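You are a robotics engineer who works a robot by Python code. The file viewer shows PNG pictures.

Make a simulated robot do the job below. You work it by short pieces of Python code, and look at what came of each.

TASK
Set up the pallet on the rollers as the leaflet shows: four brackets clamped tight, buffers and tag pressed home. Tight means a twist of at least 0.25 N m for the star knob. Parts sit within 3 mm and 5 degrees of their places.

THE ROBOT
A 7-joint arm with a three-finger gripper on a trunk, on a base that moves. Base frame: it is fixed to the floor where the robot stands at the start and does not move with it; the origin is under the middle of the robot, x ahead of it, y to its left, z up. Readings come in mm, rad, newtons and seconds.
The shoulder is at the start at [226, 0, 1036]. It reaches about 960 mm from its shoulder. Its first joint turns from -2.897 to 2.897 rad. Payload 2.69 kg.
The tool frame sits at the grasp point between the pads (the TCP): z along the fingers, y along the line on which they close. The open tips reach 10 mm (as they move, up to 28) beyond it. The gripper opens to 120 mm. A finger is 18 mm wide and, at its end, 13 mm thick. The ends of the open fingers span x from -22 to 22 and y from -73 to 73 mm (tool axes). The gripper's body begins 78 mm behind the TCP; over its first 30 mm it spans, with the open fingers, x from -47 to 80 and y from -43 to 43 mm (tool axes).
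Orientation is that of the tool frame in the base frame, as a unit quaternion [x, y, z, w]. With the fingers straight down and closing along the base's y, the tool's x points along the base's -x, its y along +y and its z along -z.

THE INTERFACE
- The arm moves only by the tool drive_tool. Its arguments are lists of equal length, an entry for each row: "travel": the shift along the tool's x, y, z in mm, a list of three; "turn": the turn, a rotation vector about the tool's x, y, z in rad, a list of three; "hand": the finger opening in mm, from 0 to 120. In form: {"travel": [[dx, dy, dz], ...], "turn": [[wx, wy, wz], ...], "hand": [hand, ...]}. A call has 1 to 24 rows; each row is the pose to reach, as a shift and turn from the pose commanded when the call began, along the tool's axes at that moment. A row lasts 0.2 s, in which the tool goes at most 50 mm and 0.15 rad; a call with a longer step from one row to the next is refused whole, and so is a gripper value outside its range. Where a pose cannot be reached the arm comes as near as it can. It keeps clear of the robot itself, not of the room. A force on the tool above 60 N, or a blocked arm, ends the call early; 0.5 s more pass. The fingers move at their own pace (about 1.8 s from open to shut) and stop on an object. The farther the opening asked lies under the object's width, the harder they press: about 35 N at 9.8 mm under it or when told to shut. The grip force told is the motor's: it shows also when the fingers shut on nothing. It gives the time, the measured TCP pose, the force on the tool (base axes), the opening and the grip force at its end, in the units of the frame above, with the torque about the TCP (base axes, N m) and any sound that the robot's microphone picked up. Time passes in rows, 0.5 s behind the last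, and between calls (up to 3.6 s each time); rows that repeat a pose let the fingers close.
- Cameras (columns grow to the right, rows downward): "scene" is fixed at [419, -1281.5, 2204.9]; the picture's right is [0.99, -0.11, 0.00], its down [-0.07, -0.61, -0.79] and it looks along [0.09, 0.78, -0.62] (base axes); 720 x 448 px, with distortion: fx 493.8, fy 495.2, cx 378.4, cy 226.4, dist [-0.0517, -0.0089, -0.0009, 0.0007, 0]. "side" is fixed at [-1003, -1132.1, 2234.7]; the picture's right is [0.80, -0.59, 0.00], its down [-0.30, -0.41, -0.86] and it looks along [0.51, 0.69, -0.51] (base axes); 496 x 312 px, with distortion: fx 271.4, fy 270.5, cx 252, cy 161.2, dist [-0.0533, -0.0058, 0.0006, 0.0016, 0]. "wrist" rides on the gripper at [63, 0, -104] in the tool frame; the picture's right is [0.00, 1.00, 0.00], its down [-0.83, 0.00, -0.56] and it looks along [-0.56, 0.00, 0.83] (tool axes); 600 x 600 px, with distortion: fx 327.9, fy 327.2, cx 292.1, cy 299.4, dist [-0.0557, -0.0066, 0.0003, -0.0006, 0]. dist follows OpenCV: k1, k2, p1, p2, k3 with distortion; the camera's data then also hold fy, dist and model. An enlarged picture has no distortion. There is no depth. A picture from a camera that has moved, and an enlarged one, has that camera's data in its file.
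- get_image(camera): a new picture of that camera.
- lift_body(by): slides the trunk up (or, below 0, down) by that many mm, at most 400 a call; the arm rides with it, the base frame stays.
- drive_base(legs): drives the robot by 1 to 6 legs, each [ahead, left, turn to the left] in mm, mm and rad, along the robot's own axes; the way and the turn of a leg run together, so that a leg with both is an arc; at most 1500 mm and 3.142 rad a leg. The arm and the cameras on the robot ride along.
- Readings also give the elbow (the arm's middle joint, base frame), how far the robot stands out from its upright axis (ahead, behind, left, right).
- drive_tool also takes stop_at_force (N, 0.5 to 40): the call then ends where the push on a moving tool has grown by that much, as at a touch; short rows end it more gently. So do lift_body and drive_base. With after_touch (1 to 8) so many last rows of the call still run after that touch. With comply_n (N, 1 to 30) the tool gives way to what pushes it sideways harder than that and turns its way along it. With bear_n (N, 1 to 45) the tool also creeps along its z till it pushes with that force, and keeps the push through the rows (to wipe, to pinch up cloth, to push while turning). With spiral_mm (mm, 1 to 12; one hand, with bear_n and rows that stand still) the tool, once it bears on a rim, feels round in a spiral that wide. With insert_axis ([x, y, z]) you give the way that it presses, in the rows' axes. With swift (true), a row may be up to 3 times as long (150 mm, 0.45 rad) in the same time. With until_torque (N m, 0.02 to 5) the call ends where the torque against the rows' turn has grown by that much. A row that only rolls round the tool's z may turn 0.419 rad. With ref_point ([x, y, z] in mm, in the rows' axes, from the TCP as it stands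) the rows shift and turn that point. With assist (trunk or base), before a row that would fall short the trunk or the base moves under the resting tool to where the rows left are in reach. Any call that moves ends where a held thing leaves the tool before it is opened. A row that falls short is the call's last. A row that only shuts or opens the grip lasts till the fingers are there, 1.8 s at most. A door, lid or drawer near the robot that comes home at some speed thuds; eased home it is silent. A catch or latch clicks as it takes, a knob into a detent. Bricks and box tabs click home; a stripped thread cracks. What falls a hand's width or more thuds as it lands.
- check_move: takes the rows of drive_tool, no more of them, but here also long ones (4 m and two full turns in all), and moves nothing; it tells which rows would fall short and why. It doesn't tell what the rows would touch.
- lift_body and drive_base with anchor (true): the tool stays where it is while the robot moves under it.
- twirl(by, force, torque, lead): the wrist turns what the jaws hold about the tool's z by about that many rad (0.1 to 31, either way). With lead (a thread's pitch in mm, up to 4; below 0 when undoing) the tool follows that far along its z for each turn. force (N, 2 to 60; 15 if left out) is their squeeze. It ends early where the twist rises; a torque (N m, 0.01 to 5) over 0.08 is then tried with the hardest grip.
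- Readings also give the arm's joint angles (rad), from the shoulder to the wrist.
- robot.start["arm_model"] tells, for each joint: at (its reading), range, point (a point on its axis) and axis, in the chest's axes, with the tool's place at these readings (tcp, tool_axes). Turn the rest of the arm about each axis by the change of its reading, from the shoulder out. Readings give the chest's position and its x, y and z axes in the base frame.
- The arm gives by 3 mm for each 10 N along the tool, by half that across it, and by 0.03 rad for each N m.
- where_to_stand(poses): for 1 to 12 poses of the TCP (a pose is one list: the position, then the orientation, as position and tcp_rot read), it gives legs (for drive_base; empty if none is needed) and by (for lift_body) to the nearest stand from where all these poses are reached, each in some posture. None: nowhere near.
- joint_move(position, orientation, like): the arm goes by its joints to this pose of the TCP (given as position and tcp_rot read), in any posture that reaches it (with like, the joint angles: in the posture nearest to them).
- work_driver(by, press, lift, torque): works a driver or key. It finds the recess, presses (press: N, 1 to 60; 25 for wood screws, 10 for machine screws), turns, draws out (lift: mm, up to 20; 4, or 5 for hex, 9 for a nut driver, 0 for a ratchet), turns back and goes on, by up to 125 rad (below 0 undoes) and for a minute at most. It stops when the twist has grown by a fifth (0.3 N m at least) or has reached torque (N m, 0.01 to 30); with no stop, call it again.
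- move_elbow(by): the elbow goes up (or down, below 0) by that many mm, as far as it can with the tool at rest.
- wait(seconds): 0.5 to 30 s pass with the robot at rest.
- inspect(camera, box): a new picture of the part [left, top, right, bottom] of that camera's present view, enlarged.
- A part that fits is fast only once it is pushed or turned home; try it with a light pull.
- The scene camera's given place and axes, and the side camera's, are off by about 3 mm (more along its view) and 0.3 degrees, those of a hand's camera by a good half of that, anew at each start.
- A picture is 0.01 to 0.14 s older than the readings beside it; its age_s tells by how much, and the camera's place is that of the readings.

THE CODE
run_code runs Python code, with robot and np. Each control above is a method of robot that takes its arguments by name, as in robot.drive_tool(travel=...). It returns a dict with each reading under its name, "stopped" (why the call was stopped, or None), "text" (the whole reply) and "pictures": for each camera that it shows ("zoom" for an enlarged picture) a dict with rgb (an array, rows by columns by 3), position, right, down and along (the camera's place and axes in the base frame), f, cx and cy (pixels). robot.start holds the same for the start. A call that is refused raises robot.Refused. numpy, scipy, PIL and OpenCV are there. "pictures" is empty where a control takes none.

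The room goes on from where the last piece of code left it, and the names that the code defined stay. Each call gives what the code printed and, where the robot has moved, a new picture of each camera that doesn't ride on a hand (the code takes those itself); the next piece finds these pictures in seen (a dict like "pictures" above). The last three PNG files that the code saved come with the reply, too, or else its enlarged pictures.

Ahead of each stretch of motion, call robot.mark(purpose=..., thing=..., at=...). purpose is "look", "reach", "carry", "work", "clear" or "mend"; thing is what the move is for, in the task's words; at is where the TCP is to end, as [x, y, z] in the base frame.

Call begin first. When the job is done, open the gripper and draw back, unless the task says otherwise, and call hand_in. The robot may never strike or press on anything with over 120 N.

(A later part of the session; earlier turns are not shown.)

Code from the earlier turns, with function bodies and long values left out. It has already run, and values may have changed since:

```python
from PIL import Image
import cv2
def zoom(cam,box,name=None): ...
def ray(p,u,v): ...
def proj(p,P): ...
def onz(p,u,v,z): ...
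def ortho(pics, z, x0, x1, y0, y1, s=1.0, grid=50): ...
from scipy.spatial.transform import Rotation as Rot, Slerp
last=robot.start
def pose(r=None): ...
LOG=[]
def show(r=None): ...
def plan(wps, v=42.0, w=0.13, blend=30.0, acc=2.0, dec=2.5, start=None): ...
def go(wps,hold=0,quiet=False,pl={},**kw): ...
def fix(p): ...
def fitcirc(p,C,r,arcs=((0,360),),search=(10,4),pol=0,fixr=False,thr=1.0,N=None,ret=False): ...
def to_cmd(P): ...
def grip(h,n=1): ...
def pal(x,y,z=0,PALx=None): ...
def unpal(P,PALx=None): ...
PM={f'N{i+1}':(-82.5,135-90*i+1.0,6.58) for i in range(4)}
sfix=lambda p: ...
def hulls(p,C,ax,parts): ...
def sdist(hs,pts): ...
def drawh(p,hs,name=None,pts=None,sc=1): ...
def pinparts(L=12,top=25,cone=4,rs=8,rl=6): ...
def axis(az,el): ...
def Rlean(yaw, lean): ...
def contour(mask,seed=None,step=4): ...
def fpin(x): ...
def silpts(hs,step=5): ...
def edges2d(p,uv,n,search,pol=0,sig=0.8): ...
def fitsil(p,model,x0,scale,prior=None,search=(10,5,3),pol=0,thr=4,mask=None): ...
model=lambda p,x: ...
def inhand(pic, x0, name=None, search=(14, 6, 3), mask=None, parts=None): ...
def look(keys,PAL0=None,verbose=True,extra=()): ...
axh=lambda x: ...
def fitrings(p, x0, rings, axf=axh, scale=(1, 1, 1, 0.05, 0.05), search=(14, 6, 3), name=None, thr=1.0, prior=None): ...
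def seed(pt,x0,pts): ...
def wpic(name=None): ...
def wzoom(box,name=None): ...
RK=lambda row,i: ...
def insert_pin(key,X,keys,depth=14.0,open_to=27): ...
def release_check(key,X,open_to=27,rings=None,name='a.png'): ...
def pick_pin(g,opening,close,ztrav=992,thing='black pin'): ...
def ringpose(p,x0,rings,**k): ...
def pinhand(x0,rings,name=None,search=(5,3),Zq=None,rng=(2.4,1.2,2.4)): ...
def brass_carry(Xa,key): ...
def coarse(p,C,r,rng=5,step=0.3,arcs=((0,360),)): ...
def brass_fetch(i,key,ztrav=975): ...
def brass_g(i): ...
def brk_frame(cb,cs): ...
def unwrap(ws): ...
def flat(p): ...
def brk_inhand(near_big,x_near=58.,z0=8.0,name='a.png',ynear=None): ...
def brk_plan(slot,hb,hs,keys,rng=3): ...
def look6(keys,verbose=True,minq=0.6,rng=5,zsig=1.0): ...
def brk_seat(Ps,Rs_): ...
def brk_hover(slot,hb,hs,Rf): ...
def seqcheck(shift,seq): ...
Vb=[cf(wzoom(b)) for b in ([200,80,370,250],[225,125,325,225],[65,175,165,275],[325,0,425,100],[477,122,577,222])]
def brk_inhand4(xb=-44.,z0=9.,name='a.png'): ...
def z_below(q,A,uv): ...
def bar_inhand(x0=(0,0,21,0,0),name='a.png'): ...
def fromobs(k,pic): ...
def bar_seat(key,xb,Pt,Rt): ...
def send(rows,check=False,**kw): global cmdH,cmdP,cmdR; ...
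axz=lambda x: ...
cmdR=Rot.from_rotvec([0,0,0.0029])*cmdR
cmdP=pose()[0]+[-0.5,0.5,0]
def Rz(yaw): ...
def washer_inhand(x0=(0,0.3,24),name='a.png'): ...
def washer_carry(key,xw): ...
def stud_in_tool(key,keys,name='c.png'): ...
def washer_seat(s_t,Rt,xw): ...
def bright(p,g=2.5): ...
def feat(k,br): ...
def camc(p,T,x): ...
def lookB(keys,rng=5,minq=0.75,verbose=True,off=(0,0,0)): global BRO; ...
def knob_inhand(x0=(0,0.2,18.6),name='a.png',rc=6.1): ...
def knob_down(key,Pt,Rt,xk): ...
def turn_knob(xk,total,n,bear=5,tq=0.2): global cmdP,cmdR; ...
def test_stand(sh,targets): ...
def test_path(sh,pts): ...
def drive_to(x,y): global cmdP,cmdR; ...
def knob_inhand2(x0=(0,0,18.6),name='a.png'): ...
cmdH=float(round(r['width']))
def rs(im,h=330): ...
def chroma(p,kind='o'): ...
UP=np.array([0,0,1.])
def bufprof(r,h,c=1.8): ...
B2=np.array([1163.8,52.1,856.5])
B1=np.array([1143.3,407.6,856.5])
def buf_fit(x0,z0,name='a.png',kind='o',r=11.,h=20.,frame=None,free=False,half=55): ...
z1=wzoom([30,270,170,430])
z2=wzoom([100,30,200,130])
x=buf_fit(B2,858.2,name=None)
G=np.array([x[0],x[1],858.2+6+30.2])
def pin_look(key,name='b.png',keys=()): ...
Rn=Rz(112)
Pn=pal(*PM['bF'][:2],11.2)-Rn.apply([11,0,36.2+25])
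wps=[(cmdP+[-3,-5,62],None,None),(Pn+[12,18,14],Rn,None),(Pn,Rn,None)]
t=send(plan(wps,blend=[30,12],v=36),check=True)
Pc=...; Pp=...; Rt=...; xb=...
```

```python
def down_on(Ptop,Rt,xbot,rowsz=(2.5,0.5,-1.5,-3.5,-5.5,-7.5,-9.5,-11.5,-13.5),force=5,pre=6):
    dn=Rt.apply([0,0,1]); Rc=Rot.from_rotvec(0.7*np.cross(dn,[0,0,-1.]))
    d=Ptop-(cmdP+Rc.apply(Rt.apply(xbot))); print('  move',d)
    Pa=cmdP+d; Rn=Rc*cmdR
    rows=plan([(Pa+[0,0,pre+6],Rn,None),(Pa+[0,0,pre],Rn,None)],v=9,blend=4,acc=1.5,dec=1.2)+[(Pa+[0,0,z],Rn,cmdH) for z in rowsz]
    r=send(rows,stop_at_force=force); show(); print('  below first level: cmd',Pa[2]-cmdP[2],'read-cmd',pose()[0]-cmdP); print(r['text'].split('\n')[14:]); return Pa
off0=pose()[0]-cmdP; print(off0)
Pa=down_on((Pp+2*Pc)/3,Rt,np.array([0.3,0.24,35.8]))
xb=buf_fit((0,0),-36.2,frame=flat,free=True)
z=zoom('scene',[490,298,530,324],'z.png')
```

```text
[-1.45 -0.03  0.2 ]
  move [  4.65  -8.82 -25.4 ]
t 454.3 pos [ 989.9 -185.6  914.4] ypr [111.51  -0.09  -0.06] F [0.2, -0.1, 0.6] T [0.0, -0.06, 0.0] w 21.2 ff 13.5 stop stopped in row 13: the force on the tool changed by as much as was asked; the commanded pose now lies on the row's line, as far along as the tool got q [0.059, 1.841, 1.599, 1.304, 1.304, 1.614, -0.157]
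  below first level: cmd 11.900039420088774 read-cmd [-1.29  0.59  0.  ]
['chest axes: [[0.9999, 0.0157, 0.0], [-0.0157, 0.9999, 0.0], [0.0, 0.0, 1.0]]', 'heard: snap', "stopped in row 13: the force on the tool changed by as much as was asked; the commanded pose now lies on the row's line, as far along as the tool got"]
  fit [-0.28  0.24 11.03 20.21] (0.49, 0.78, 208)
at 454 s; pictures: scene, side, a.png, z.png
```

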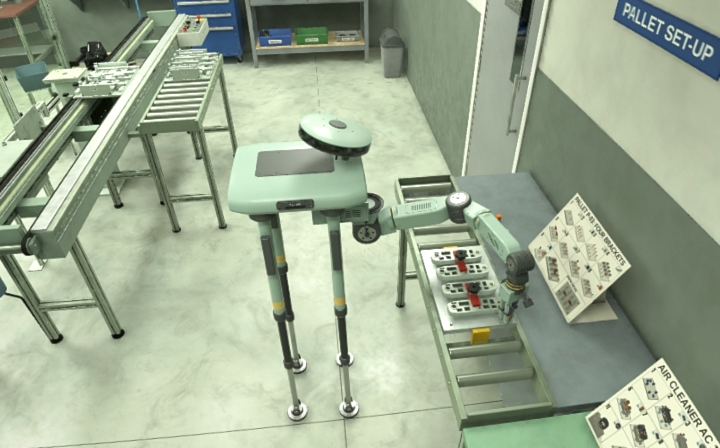

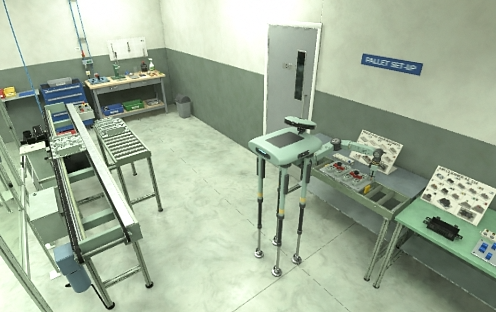

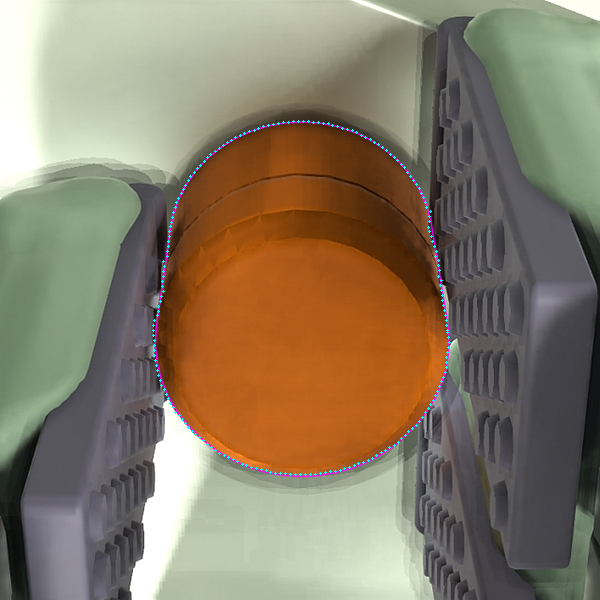

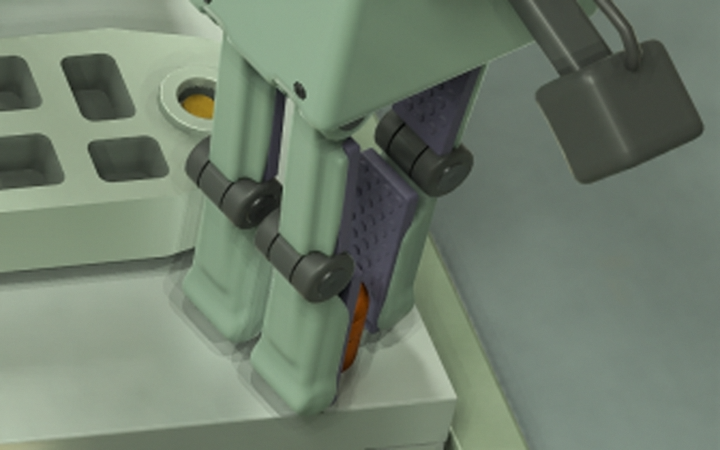

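```python
def press_pull(push=3.2,pull=1.5):
    P0=cmdP.copy(); z0=pose()[0][2]
    r=send([(P0-[0,0,push*0.6],cmdR,cmdH)]+[(P0-[0,0,push],cmdR,cmdH)]*3); print('push',r['text'].split('\n')[1:8],[l for l in r['text'].split('\n') if 'heard' in l or 'stop' in l])
    r=send([(P0,cmdR,cmdH),(P0+[0,0,pull*0.6],cmdR,cmdH)]+[(P0+[0,0,pull],cmdR,cmdH)]*3); print('pull',r['text'].split('\n')[1:8],[l for l in r['text'].split('\n') if 'heard' in l or 'stop' in l])
    return P0
robot.mark(purpose='work',thing='orange buffer',at=[float(v) for v in pose()[0]])
Ph=press_pull()
xb=buf_fit((0,0),-36.2,frame=flat,free=True)
```

```text
push ['position: [989.9, -185.6, 914.4]', 'tcp_rot: [0.827, -0.562, 0.002, -0.001]', 'force: [1.0, 0.0, 3.9]', 'mean force: [0.04, -0.08, 3.99]', 'torque: [0.0, -0.03, 0.04]', 'width: 21.2', 'finger_force: 13.2'] []
pull ['position: [990.0, -185.7, 914.4]', 'tcp_rot: [0.827, -0.562, 0.0, -0.001]', 'force: [-1.1, -0.3, -5.9]', 'mean force: [-0.82, -0.59, -4.73]', 'torque: [0.07, 0.04, 0.03]', 'width: 21.2', 'finger_force: 13.0'] []
  fit [-0.26  0.25 11.04 20.19] (0.62, 0.8, 208)
at 456 s; pictures: scene, side, a.png
```

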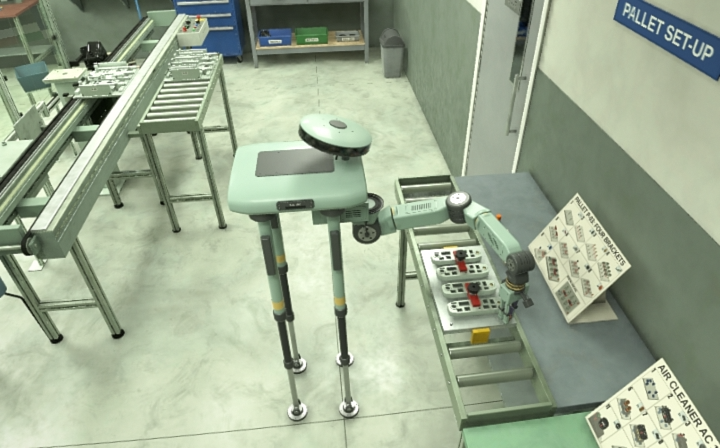

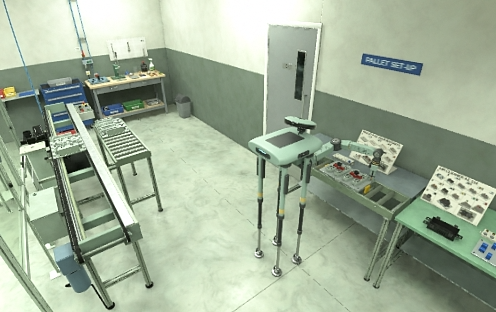

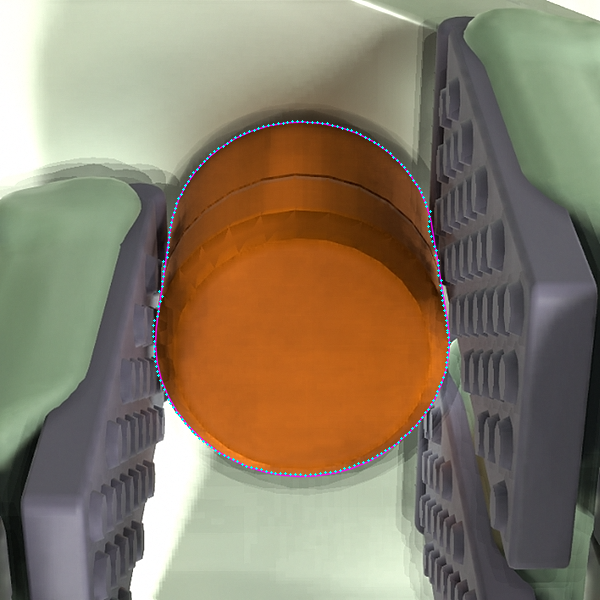

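```python
robot.mark(purpose='clear',thing='orange buffer',at=[float(v) for v in Ph+[0,0,50]])
wps=[(Ph+[0,0,52],None,34.),(np.r_[B1[:2]-[12,40],975],Rz(92),38.),(np.r_[B1[:2],925],Rz(90),38.)]
t=send(plan(wps,blend=[18,35]),check=True); print(t)
if 'every' in t:
    r=send([(Ph,cmdR,cmdH),(Ph,cmdR,32.)]); show()
    robot.mark(purpose='reach',thing='second orange buffer',at=[1143.3,407.6,893])
    go(wps,pl=dict(blend=[18,35]))
    dz=cmdP[2]-pose()[0][2]
    x=buf_fit(B1,856.9+dz,free=True); x=buf_fit(B1,856.9+dz,r=11.08)
    z=sfix(zoom('scene',[495,305,525,324],'z.png'))
```

```text
every row is in reach
t 457.1 pos [ 991.2 -186.6  915.7] ypr [111.6   -0.22   0.13] F [0.0, 0.3, 0.2] T [0.0, -0.02, -0.03] w 31.6 ff 0.0 stop None q [0.063, 1.843, 1.599, 1.3, 1.304, 1.618, -0.155]
t 461.4 pos [1144.5  405.9  925.8] ypr [90.   -0.24  0.08] F [-0.2, 0.1, 0.2] T [0.0, -0.06, 0.02] w 38.1 ff 0.0 stop None q [-0.843, 1.761, 1.492, 1.07, 1.443, 1.726, 1.344]
   meas-cmd [ 1.2 -1.7  0.8] [-0.59  0.76 -0.  ] rows 19
    ["joints allow a turn about the tool's z of: [1.571, -4.363]"]
  fit [1141.42  407.88   11.     20.18] (0.24, 0.98, 170)
  fit [1141.44  407.93] (0.58, 0.85, 171)
at 461 s; pictures: scene, side, a.png, z.png
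```

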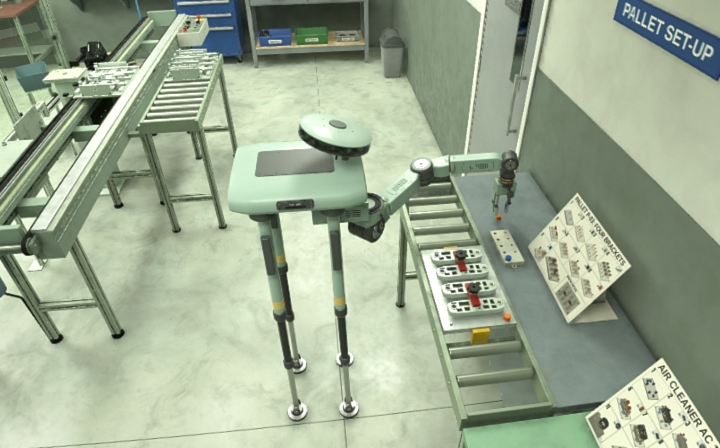

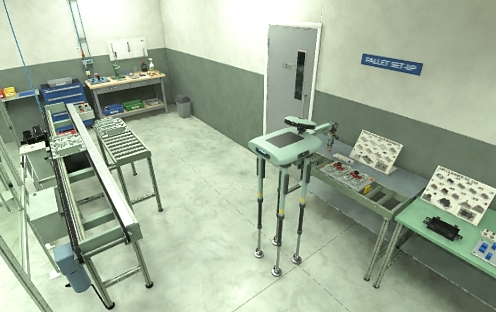

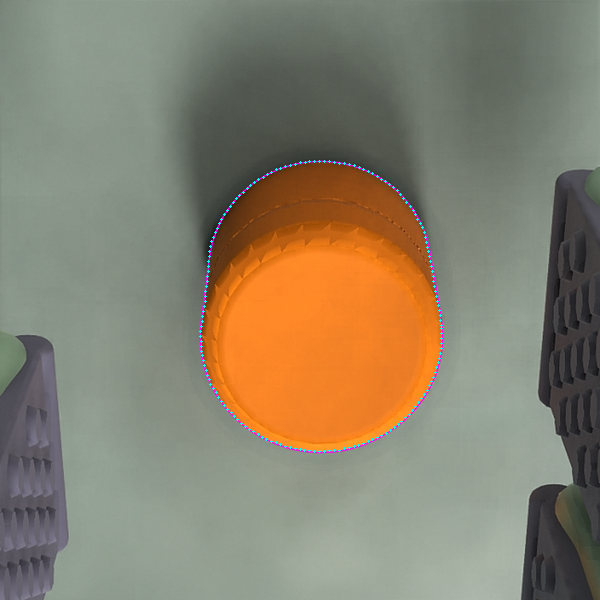

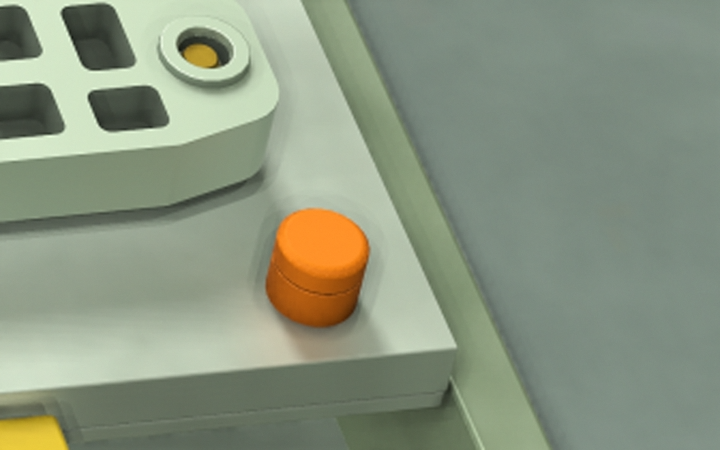

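```python
G=np.array([x[0],x[1]-0.1,856.9+dz+6+30.2])
go([(G+[0,0,14],None,None),(G,None,None)],pl=dict(blend=7,v=22))
xb=buf_fit((0,0),-36.2,frame=flat); print('in tool',xb*[-1,1])
if np.hypot(*xb)<2.2:
    grip(16.5); xb=buf_fit((0,0),-36.0,frame=flat,free=True); zb=pose()[0][2]-856.9; print('bottom at',zb)
    if 19<last['width']<23:
        robot.mark(purpose='carry',thing='second orange buffer',at=[float(v) for v in pal(*PM['bN'][:2],36.2)])
        Rn=Rz(95); Pn=pal(*PM['bN'][:2],11.2)-Rn.apply([11,0,36.2+25])
        wps=[(cmdP+[-6,-10,75],None,None),([1020,205,1010],None,None),(np.r_[Pn[:2]+[16,26],1010],Rn,None),(Pn,Rn,None)]
        t=send(plan(wps,blend=[35,60,28],v=38),check=True); print(t)
        if 'every' in t:
            go(wps,pl=dict(blend=[35,60,28],v=38))
            xb=buf_fit((0,0),-36.0,frame=flat,free=True)
            Pp,Rt,Pc=pin_look('bN')
```

```text
t 462.5 pos [1141.8  407.4  891.6] ypr [90.   -0.16  0.16] F [-0.3, -0.1, 0.1] T [0.01, 0.01, 0.0] w 38.1 ff 0.1 stop None q [-0.867, 1.717, 1.517, 1.121, 1.466, 1.681, 1.323]
   meas-cmd [ 0.36 -0.43 -0.7 ] [0.83 2.17 0.  ] rows 4
    ["joints allow a turn about the tool's z of: [1.571, -4.363]"]
  fit [-0.51 -0.65] (0.93, 0.53, 207)
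in tool [ 0.51 -0.65]
t 463.3 pos [1141.9  407.5  891.7] ypr [90.   -0.16  0.16] F [1.2, -0.1, -0.5] T [0.01, 0.01, 0.04] w 21.7 ff 15.7 stop None q [-0.867, 1.717, 1.517, 1.121, 1.466, 1.681, 1.323]
  fit [-0.56  0.17 11.15 19.8 ] (0.6, 0.75, 209)
bottom at 34.80000000000007
every row is in reach
t 468.2 pos [ 790.  -180.4  951.8] ypr [94.78  0.   -0.  ] F [0.6, -0.1, 0.6] T [-0.01, -0.01, 0.02] w 21.7 ff 15.9 stop None q [0.017, 1.92, 1.421, 1.847, 1.194, 1.613, -0.396]
   meas-cmd [0.29 0.76 0.08] [-1.99  5.   -3.8 ] rows 23
    ["joints allow a turn about the tool's z of: [3.491, -2.618]"]
  fit [-0.49  0.15 11.18 19.55] (0.66, 0.68, 209)
  pin top [-0.8  -1.17  0.  ] (np.float64(2.5945183715086126), np.float64(1.0)) outline [-0.72 -0.52] (0.7, 0.72, 79)
at 468 s; pictures: scene, side, a.png, w.png, b.png
```

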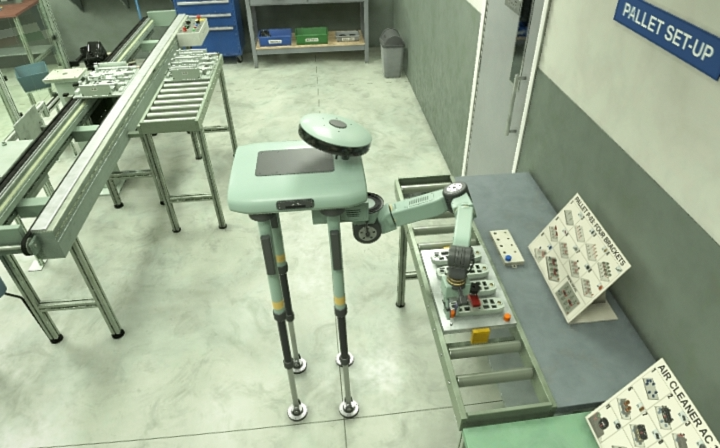

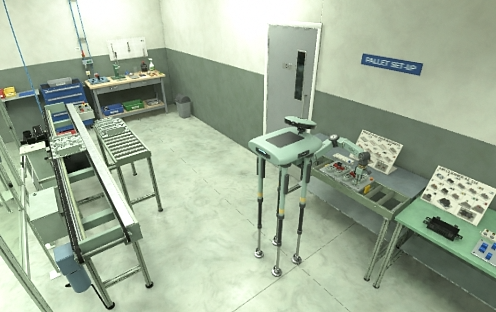

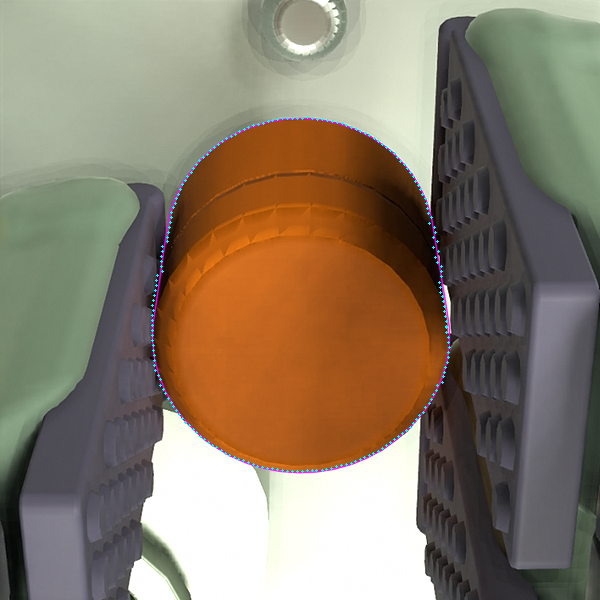

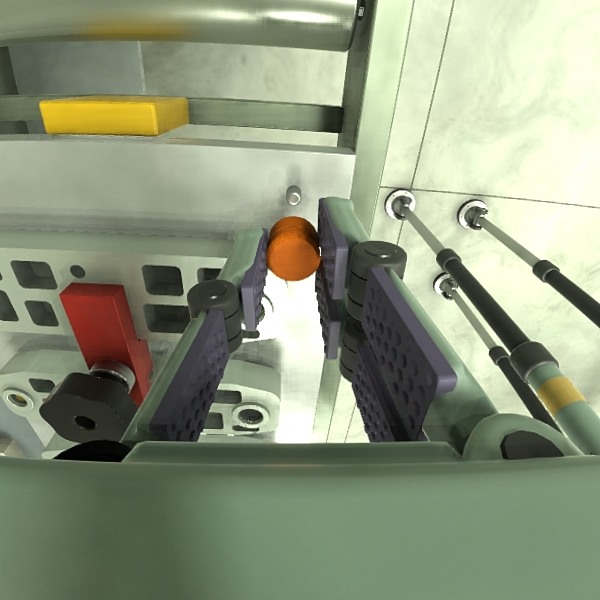

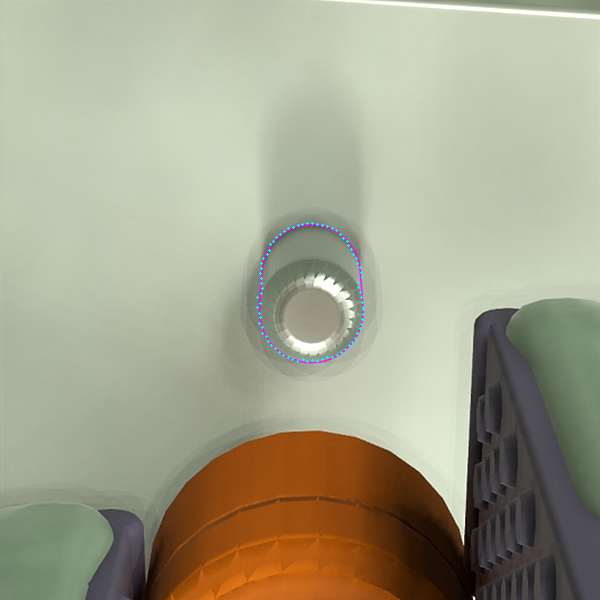

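```python
Pa=down_on((Pp+2*Pc)/3,Rt,np.array([0.7,0.16,35.4]),force=8,rowsz=(2.5,0.5,-1.5,-3.5,-5.5,-7.5,-9.5,-11.5,-13.5,-15.5))
xb=buf_fit((0,0),-36.0,frame=flat,free=True)
z=zoom('scene',[435,298,475,324],'z.png')
```

```text
move [  0.59 -11.11 -25.82]
t 471.2 pos [ 792.  -191.9  923.4] ypr [94.78 -0.08 -0.08] F [-0.1, 0.4, 1.3] T [0.0, -0.01, 0.0] w 21.2 ff 15.0 stop stopped in row 11: the force on the tool changed by as much as was asked; the commanded pose now lies on the row's line, as far along as the tool got q [0.054, 1.888, 1.478, 1.838, 1.241, 1.573, -0.403]
  below first level: cmd 2.5003123046755036 read-cmd [1.7  0.36 0.  ]
['chest axes: [[0.9999, 0.0157, 0.0], [-0.0157, 0.9999, -0.0001], [0.0, 0.0001, 1.0]]', "stopped in row 11: the force on the tool changed by as much as was asked; the commanded pose now lies on the row's line, as far along as the tool got"]
  fit [ 0.52  0.11 11.28 17.95] (0.44, 0.75, 203)
at 471 s; pictures: scene, side, a.png, z.png
```

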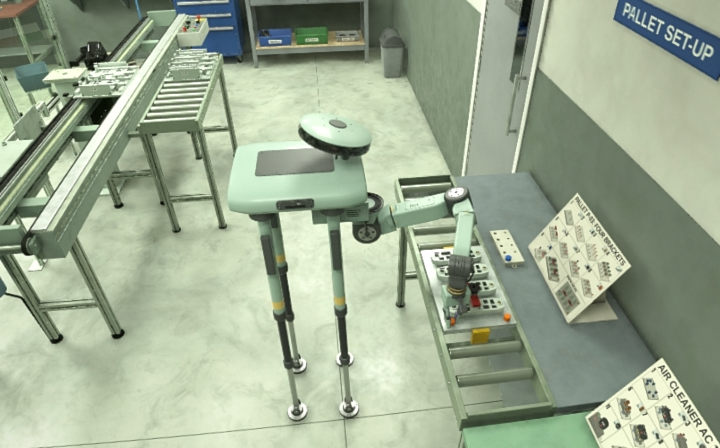

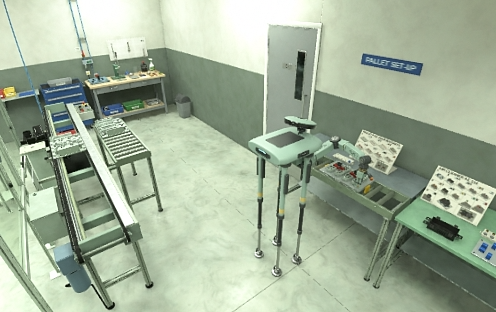

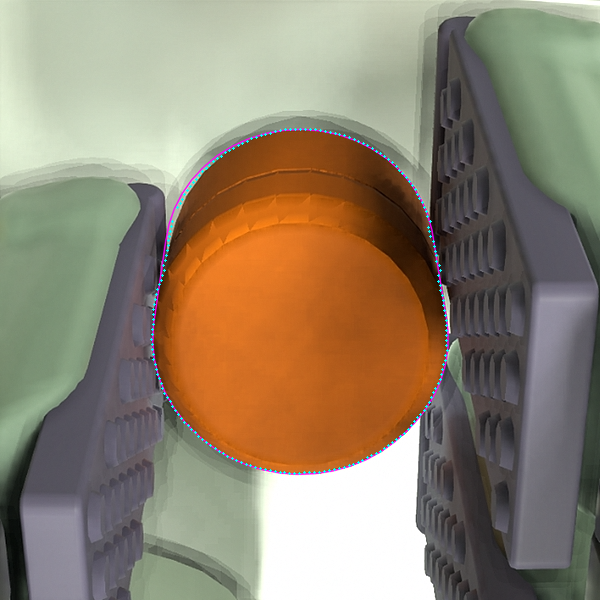

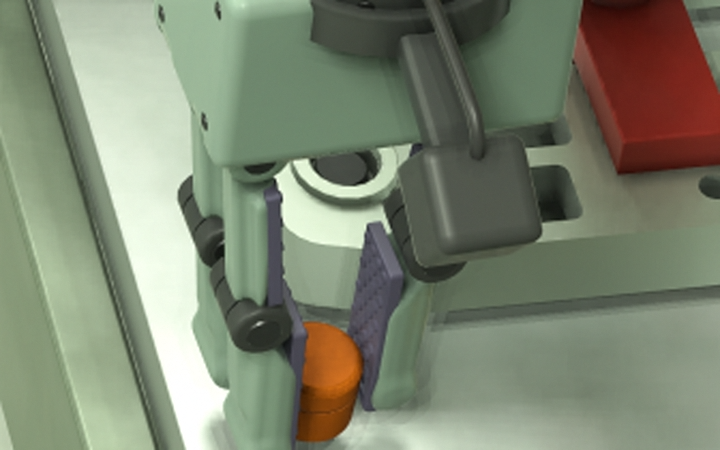

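```python
def buf_pose(name='a.png',kind='o',r=11.05,h=20.,zb=35.5,zs=0.7):
    p=flat(wzoom([237,190,347,300])); q=chroma(p,kind)
    ax=lambda x:np.array([x[3],x[4],1.])/np.linalg.norm([x[3],x[4],1.])
    mod=lambda p,x:hulls(p,x[:3],ax(x),bufprof(r,h))
    x,qq,s=fitsil(q,mod,[0,0,-zb,0,0],[1,1,1,.05,.05],search=(16,7,3),prior=lambda x:[(x[2]+zb)/zs*2])
    drawh(p,mod(p,x),name,qq); F=np.array([-1,1,-1.]); b=x[:3]*F; a=-ax(x)*F
    print('  bottom',b,'axis(down)',a,'tilt deg',np.degrees(np.arcsin(a[:2])),s); return b,a
b,a=buf_pose()
Pt,Rt,cf=lookB(['bH4','bS4','bB3','bB4','bS3'])
print('pin top in tool',Rt.inv().apply(pal(*PM['bN'][:2],11.2)-Pt))
p=wpic('w.png')
zs=sfix(zoom('scene',[444,312,462,330],'z.png'))
q=chroma(zs); print(proj(zs,pal(*PM['bN'][:2],11.2)),proj(zs,pal(*PM['bN'][:2],0)))
```

```text
bottom [-0.44  0.44 35.41] axis(down) [-0.08  0.02  1.  ] tilt deg [-4.83  1.26] (0.28, 0.92, 204)
   bH4 [-0.51  0.76  0.  ] 3.95 1.0 
   bB4 [-0.72  0.59  0.  ] 9.04 0.86 
  true-cmd [ 0.62 -0.25 -0.26] read-cmd [1.7  0.36 0.  ] rot-cmd [-1.58  2.32 -6.04] res [-0.   0.   0.1 -0.1]
  brackets [-0.84 -0.03  0.09  0.6   0.78 -0.1   0.78 -0.07 -0.    0.83 -0.68 -0.02  0.04  0.1 ]
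pin top in tool [-0.53 -0.07 32.64]
[337.11 254.02] [332.69 284.85]
at 471 s; pictures: a.png, w.png, z.png
```

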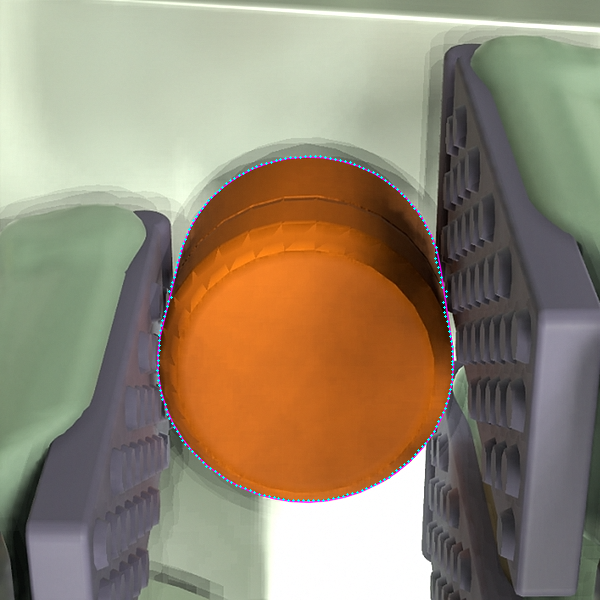

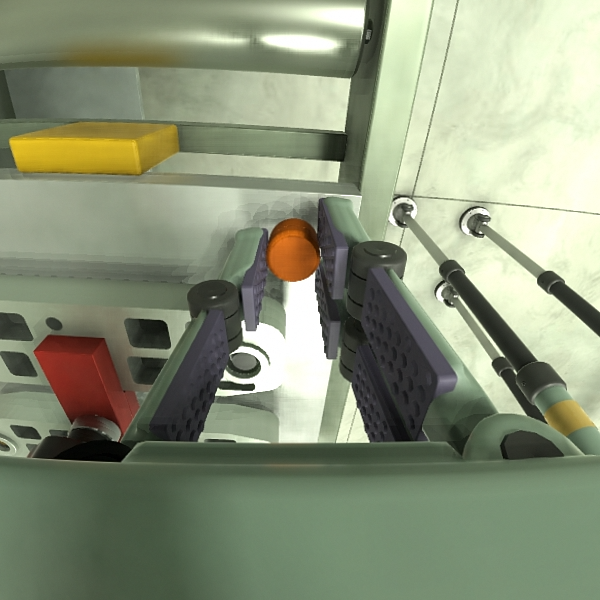

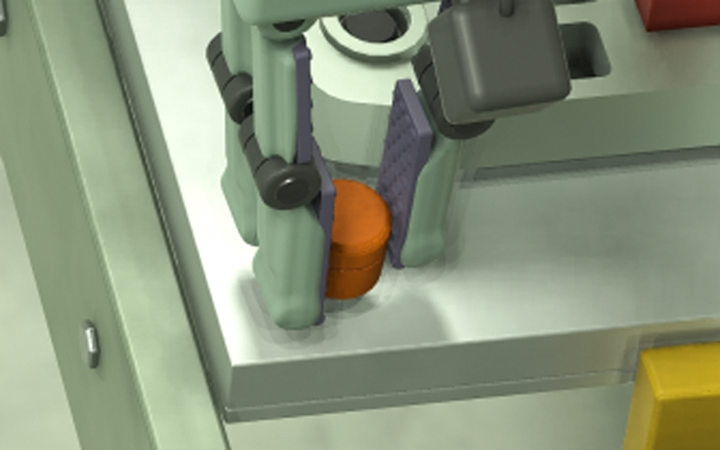

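```python
robot.mark(purpose='work',thing='second orange buffer',at=[float(v) for v in pal(*PM['bN'][:2],35.5)])
aw=Rt.apply(a); Rc=Rot.from_rotvec(np.cross(aw,[0,0,-1.])); print(np.degrees(Rc.as_rotvec()))
piv=cmdP+cmdR.apply(b-1.5*a)
def turned(f):
    Rr=Rot.from_rotvec(Rc.as_rotvec()*f); return piv+Rr.apply(cmdP-piv)+[0,0,0.5*f],Rr*cmdR,cmdH
rows=[turned(0.35),turned(0.75),turned(1.0)]; Pu,Ru,_=rows[-1]
rows+=[(Pu-[0,0,z],Ru,cmdH) for z in (0.7,2,3.5,5,6.5,8,9.5,11,12.5)]
z0=cmdP[2]
r=send(rows,stop_at_force=8); show(); print('sank',z0-cmdP[2],r['text'].split('\n')[14:])
b,a=buf_pose()
Pt,Rt,cf=lookB(['bH4','bS4','bB3','bB4','bS3'])
print('bottom on pallet',unpal(Pt+Rt.apply(b)),'axis',Rt.apply(a))
zs=sfix(zoom('scene',[444,312,462,330],'z.png'))
```

```text
[-4.68 -1.59 -0.  ]
t 473.4 pos [ 790.1 -189.7  924. ] ypr [94.72 -1.73 -4.56] F [0.6, -0.8, 1.7] T [-0.03, -0.01, 0.01] w 21.2 ff 15.9 stop stopped in row 8: the force on the tool changed by as much as was asked; the commanded pose now lies on the row's line, as far along as the tool got q [0.0, 1.887, 1.454, 1.918, 1.288, 1.508, -0.436]
sank -0.6000000000000227 ['chest axes: [[0.9999, 0.0157, 0.0], [-0.0157, 0.9999, -0.0001], [0.0, 0.0001, 1.0]]', "stopped in row 8: the force on the tool changed by as much as was asked; the commanded pose now lies on the row's line, as far along as the tool got"]
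  bottom [-0.4   0.45 35.34] axis(down) [-0.09  0.02  1.  ] tilt deg [-4.9   1.32] (0.27, 0.9, 204)
   bH4 [0.46 0.98 0.  ] 3.97 1.0 
   bB4 [-0.36  0.95  0.  ] 9.06 0.81 
  true-cmd [ 0.38  0.07 -1.04] read-cmd [ 0.74 -0.21  0.  ] rot-cmd [ 2.11 -0.13 -4.16] res [ 0.1  0.1 -0.  -0.1]
  brackets [-0.84 -0.04  0.08  0.6   0.77 -0.1   0.78 -0.08 -0.    0.83 -0.68 -0.03  0.06  0.11]
bottom on pallet [-102.97 -189.78    8.4 ] axis [ 0.  0. -1.]
at 473 s; pictures: scene, side, a.png, z.png
```

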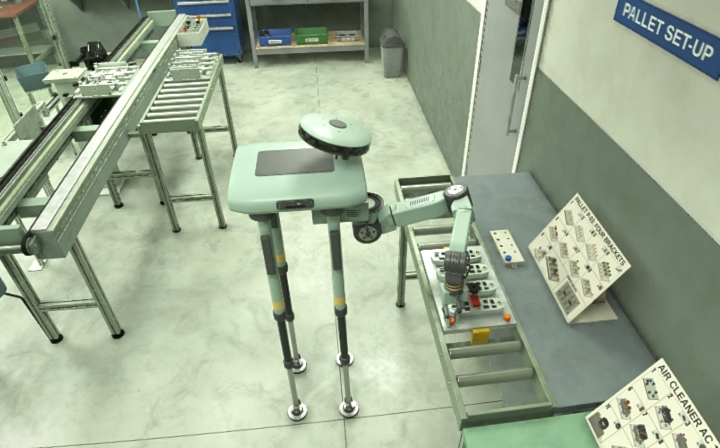

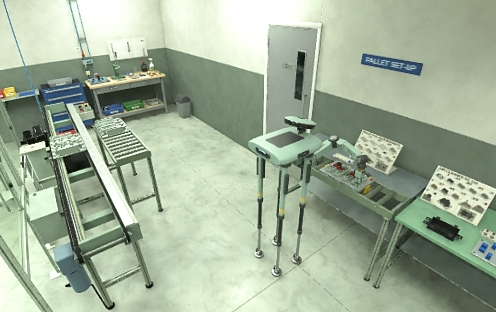

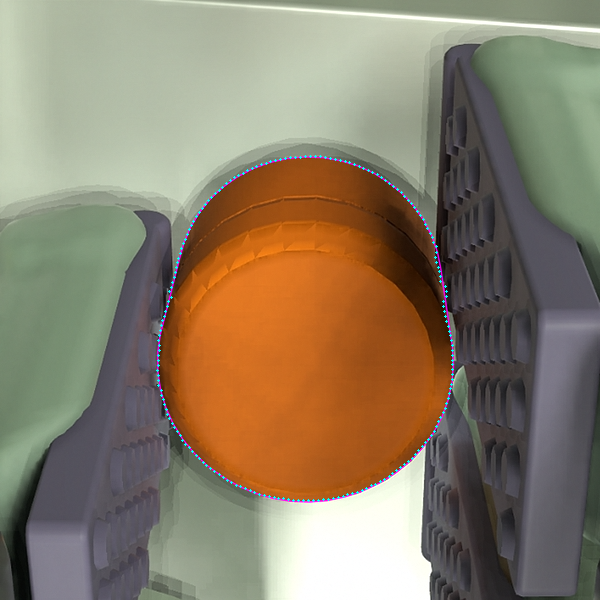

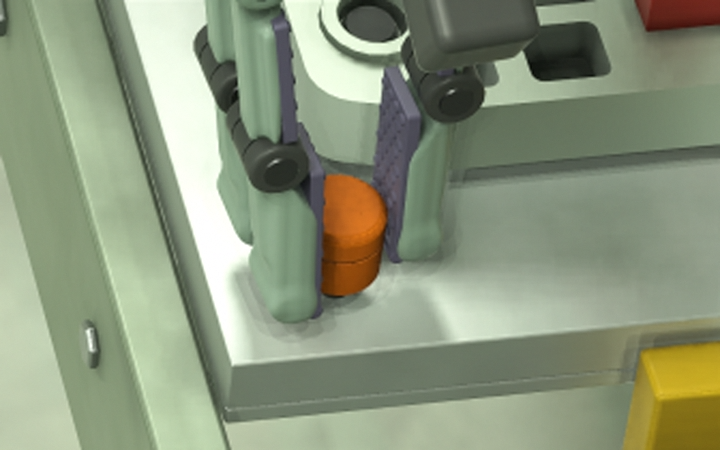

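```python
zs=sfix(zoom('scene',[448,316,458,326])); print(zs['rgb'].shape,zs['f'])
q=chroma(zs)
mod=lambda p,x:hulls(p,pal(x[0],x[1],x[2]),UP,bufprof(11.0,20))
cu=proj(zs,pal(-102.5,-190,18))
x,qq,s=fitsil(q,mod,[-102.5,-190,8.4],[1,1,1],search=(16,7,3),prior=lambda x:[(x[2]-8.4)*10],mask=lambda uv:uv[:,0]>cu[0]-45); print(x,s)
im=drawh(bright(zs,1.5),mod(zs,x)+hulls(zs,pal(x[0],x[1],0),UP,[[(0,4),(8,4)]]))
Image.fromarray(np.hstack([bright(zs,1.5)['rgb'],im])).save('z.png')
zf=sfix(zoom('scene',[502,311,512,321])); q=chroma(zf); x2,qq,s=fitsil(q,mod,[97.5,-190,0],[1,1,1],search=(16,7,3),prior=lambda x:[(x[2])*10]); print('far buffer',x2,s)
# pallet edge as a yardstick in the wrist picture
W=cf(wpic()); 
for nm,P0_,dv,nv in [('end',(-100,-205),(1,0),(0,1)),('side',(-122,-185),(0,1),(1,0))]:
    pass
im=ortho([W],879.3,740,900,-240,-150,s=6,grid=10); Image.fromarray(im).save('o.png')
print(LOG[-1]['force'],LOG[-1]['torque'])
```

```text
(450, 720, 3) 7069.9
[-103.03 -189.63    8.4 ] (0.61, 0.79, 47)
far buffer [  97.89 -190.     -0.01] (0.64, 0.74, 72)
[0.6, -0.8, 1.7] [-0.03, -0.01, 0.01]
at 473 s; pictures: z.png, o.png
```

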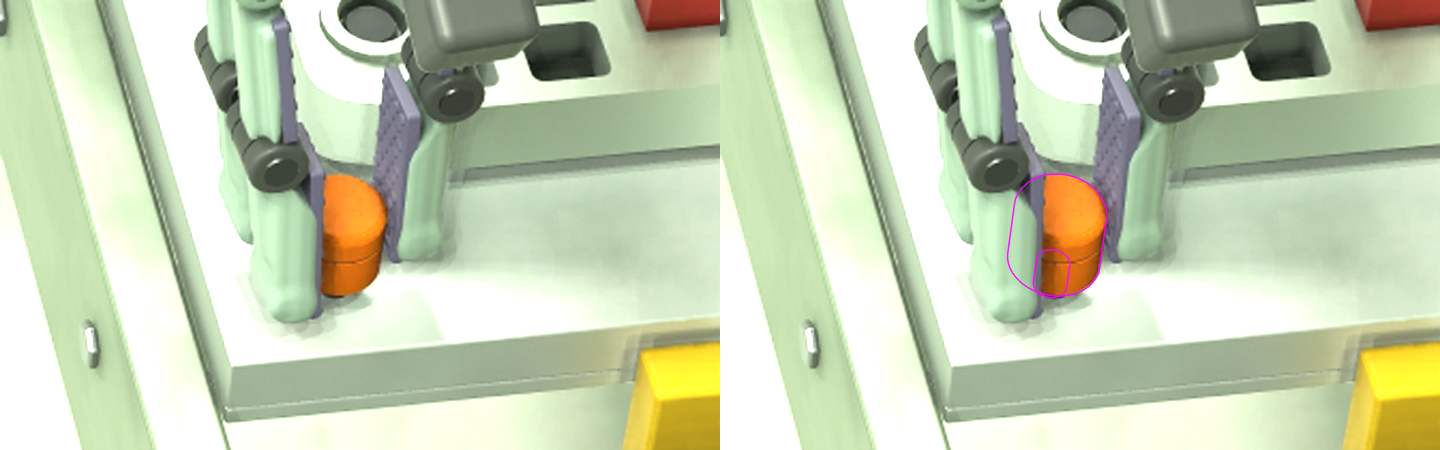

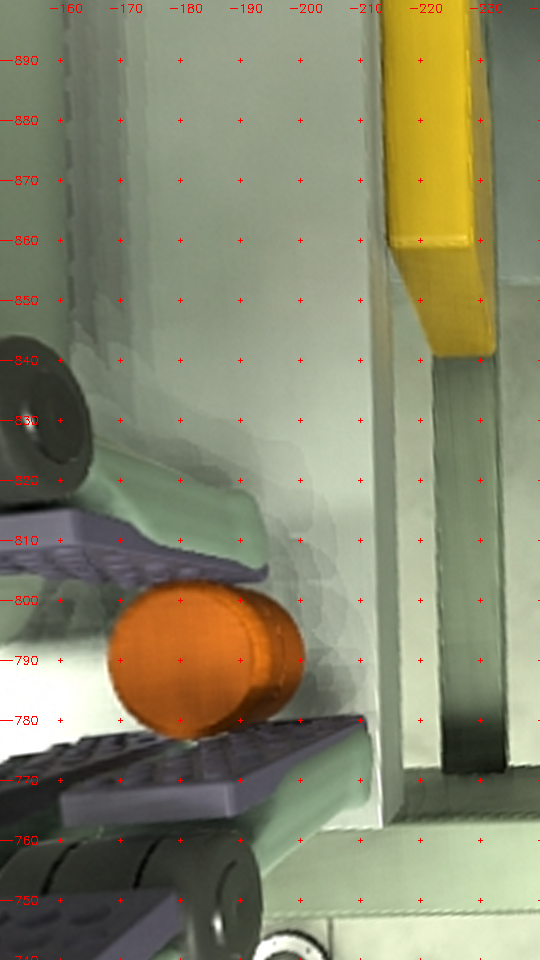

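```python
Pu=cmdP+[0.75,-0.25,0.3]; Ru=cmdR; z0=cmdP[2]
rows=[(Pu,Ru,cmdH)]+[(Pu-[0,0,z],Ru,cmdH) for z in (1,2.5,4,5.5,7,8.5,10,11.5,13,14.5)]
r=send(rows,stop_at_force=14); show(); print('sank',z0-cmdP[2],r['text'].split('\n')[14:])
b,a=buf_pose()
Pt,Rt,cf=lookB(['bH4','bS4','bB3','bB4','bS3'])
print('bottom on pallet',unpal(Pt+Rt.apply(b)),'axis',Rt.apply(a))
zs=sfix(zoom('scene',[444,312,462,330],'z.png'))
```

```text
t 475.9 pos [ 791.6 -189.3  914.1] ypr [94.79 -1.89 -4.54] F [1.4, -0.6, 11.0] T [-0.05, -0.07, -0.01] w 21.2 ff 16.4 stop None q [-0.002, 1.874, 1.47, 1.929, 1.309, 1.491, -0.442]
sank 14.200000000000045 ['chest axes: [[0.9999, 0.0157, 0.0006], [-0.0157, 0.9999, -0.0006], [-0.0006, 0.0006, 1.0]]', 'heard: snap']
  bottom [-0.31  0.5  35.18] axis(down) [-0.08  0.03  1.  ] tilt deg [-4.59  1.6 ] (0.39, 0.87, 205)
   bH4 [-4.16 -3.6   0.  ] 3.8 1.0 
   bB4 [-0.91 -4.3   0.  ] 8.75 0.87 
  true-cmd [0.18 0.49 4.02] read-cmd [1.49 0.44 4.3 ] rot-cmd [-0.26 -2.46 -3.13] res [-0.1  0.4  0.1 -0.3]
  brackets [-0.83 -0.04  0.08  0.6   0.77 -0.1   0.79 -0.08 -0.    0.84 -0.69 -0.03  0.07  0.07]
bottom on pallet [-102.38 -189.79   -0.57] axis [-0. -0. -1.]
at 476 s; pictures: scene, side, a.png, z.png
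```

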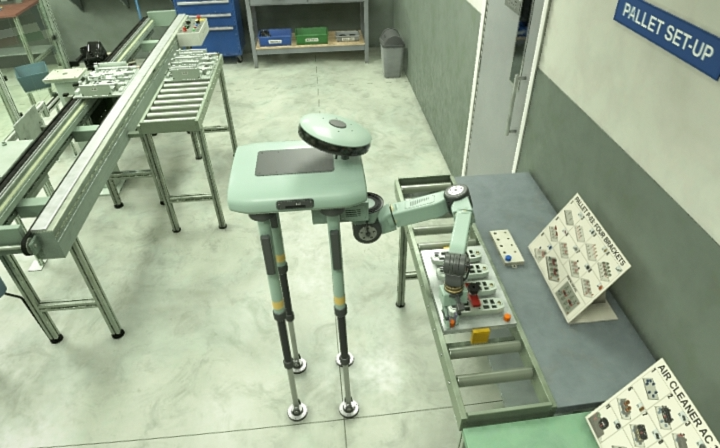

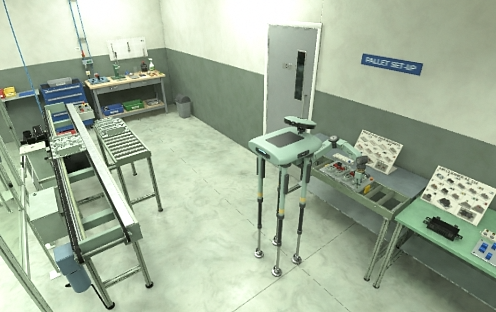

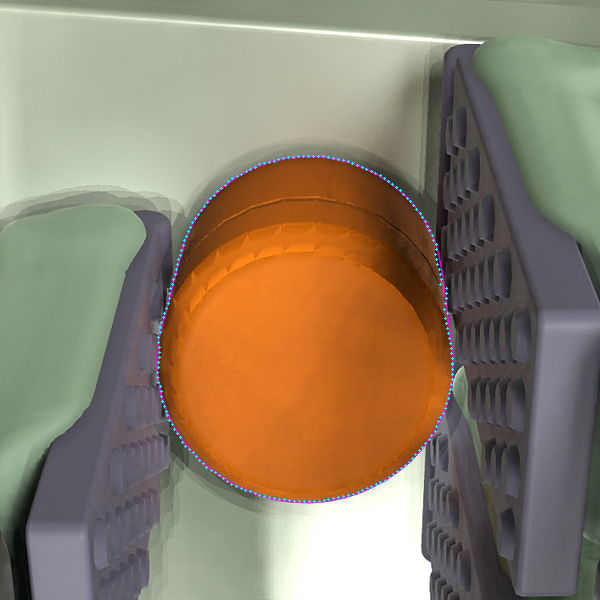

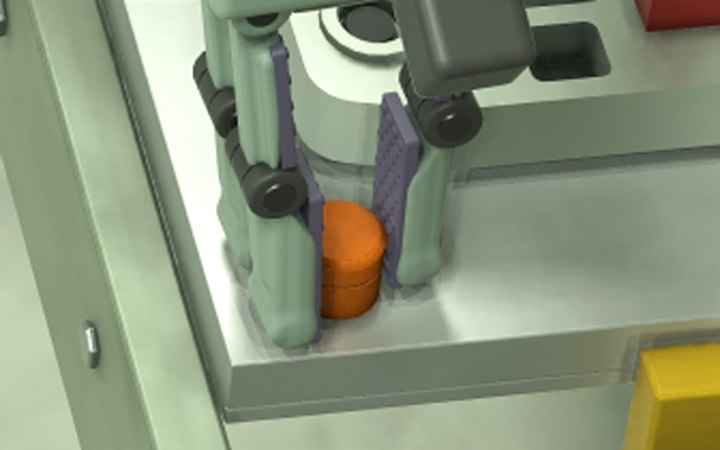

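```python
Pp_=cmdP.copy()
r=send([(Pp_+[0,0,2.5],cmdR,cmdH),(Pp_+[0,0,4.5],cmdR,cmdH)]+[(Pp_+[0,0,5.4],cmdR,cmdH)]*3); print(r['text'].split('\n')[1:8],[l for l in r['text'].split('\n') if 'heard' in l or 'stop' in l])
b,a=buf_pose()
# the tag's drawing, seen square on
n=np.cross([0,1,0],[150,0,263.5]); e2=np.array([150,0,263.5])/np.hypot(150,263.5); p=fix(z1)
d=ray(p,300,300); o=np.array(p['position']); O_=np.array([1213,0,856.5]); c0=o+d*((O_-o)@n)/(d@n); print(c0)
aa,bb=np.meshgrid(np.arange(-70,70,0.2),np.arange(60,-60,-0.2)); Pq=c0+aa[...,None]*np.array([0,-1,0])+bb[...,None]*e2
uv=proj(p,Pq).astype(np.float32); Image.fromarray(cv2.remap(p['rgb'],uv[...,0],uv[...,1],cv2.INTER_LINEAR)).save('l.png')
```

```text
['position: [791.6, -189.4, 914.1]', 'tcp_rot: [0.735, -0.676, 0.038, 0.019]', 'force: [-0.2, -0.3, -1.1]', 'mean force: [-0.25, -0.29, 0.39]', 'torque: [-0.03, -0.07, -0.03]', 'width: 21.2', 'finger_force: 16.1'] []
  bottom [-0.3   0.5  35.18] axis(down) [-0.08  0.03  1.  ] tilt deg [-4.47  1.54] (0.37, 0.89, 205)
[1249.03  100.04  919.8 ]
at 477 s; pictures: scene, side, a.png, l.png
```

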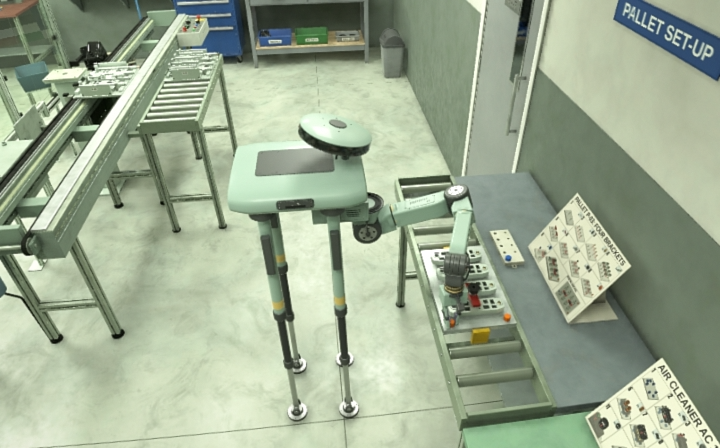

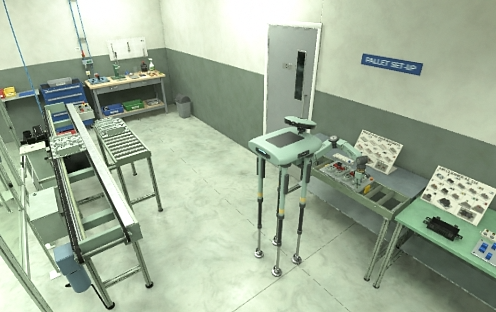

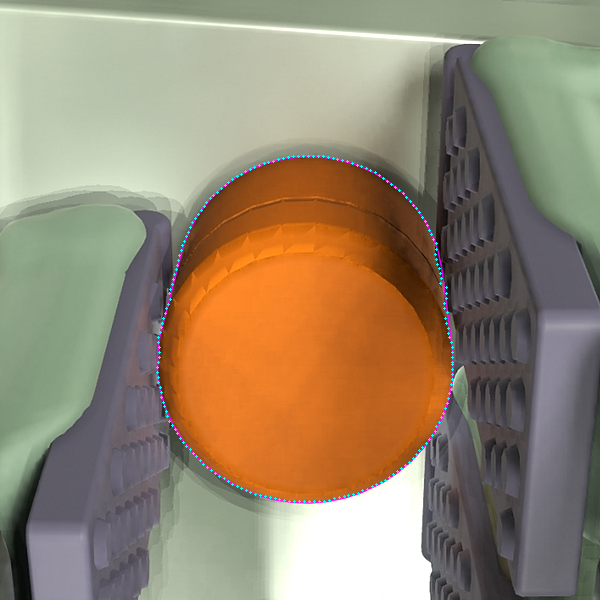

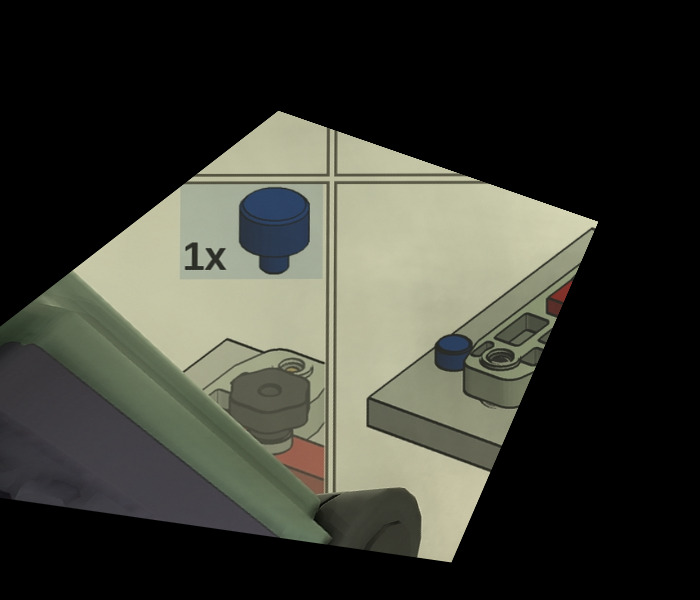

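```python
Ph=cmdP.copy()
r=send([(Ph+[0,0,1.0],cmdR,cmdH)]+[(Ph+[0,0,1.6],cmdR,cmdH)]*3); print(r['text'].split('\n')[1:8],[l for l in r['text'].split('\n') if 'heard' in l or 'stop' in l])
b,a=buf_pose()
TG=np.array([1094.4,121.5,874.5]); print(pal(*PM['T'][:2],0))
wps=[(Ph+[0,3,30],None,32.),(Ph+[10,20,92],Rz(90),38.),(np.r_[TG[:2]-[40,40],1008],Rz(72),38.),(np.r_[TG[:2],935],Rz(70),38.)]
print(send(plan(wps,blend=[12,28,40]),check=True))
print(send([(P,R or cmdR,38) for P,R,h in wps]+[(TG+[0,0,33],Rz(70),38),(TG+[0,0,130],Rz(70),38),(pal(*PM['T'][:2],125),Rz(70),38),(pal(*PM['T'][:2],28),Rz(70),38)],check=True))
```

```text
['position: [791.6, -189.4, 914.1]', 'tcp_rot: [0.736, -0.676, 0.036, 0.018]', 'force: [-0.1, -0.4, -5.1]', 'mean force: [-0.58, 0.24, -5.01]', 'torque: [0.03, -0.04, -0.02]', 'width: 21.2', 'finger_force: 14.7'] []
  bottom [-0.28  0.5  35.22] axis(down) [-0.07  0.03  1.  ] tilt deg [-4.27  1.5 ] (0.35, 0.9, 205)
[822.02 186.99 879.3 ]
every row is in reach
every row is in reach
at 478 s; pictures: scene, side, a.png
```

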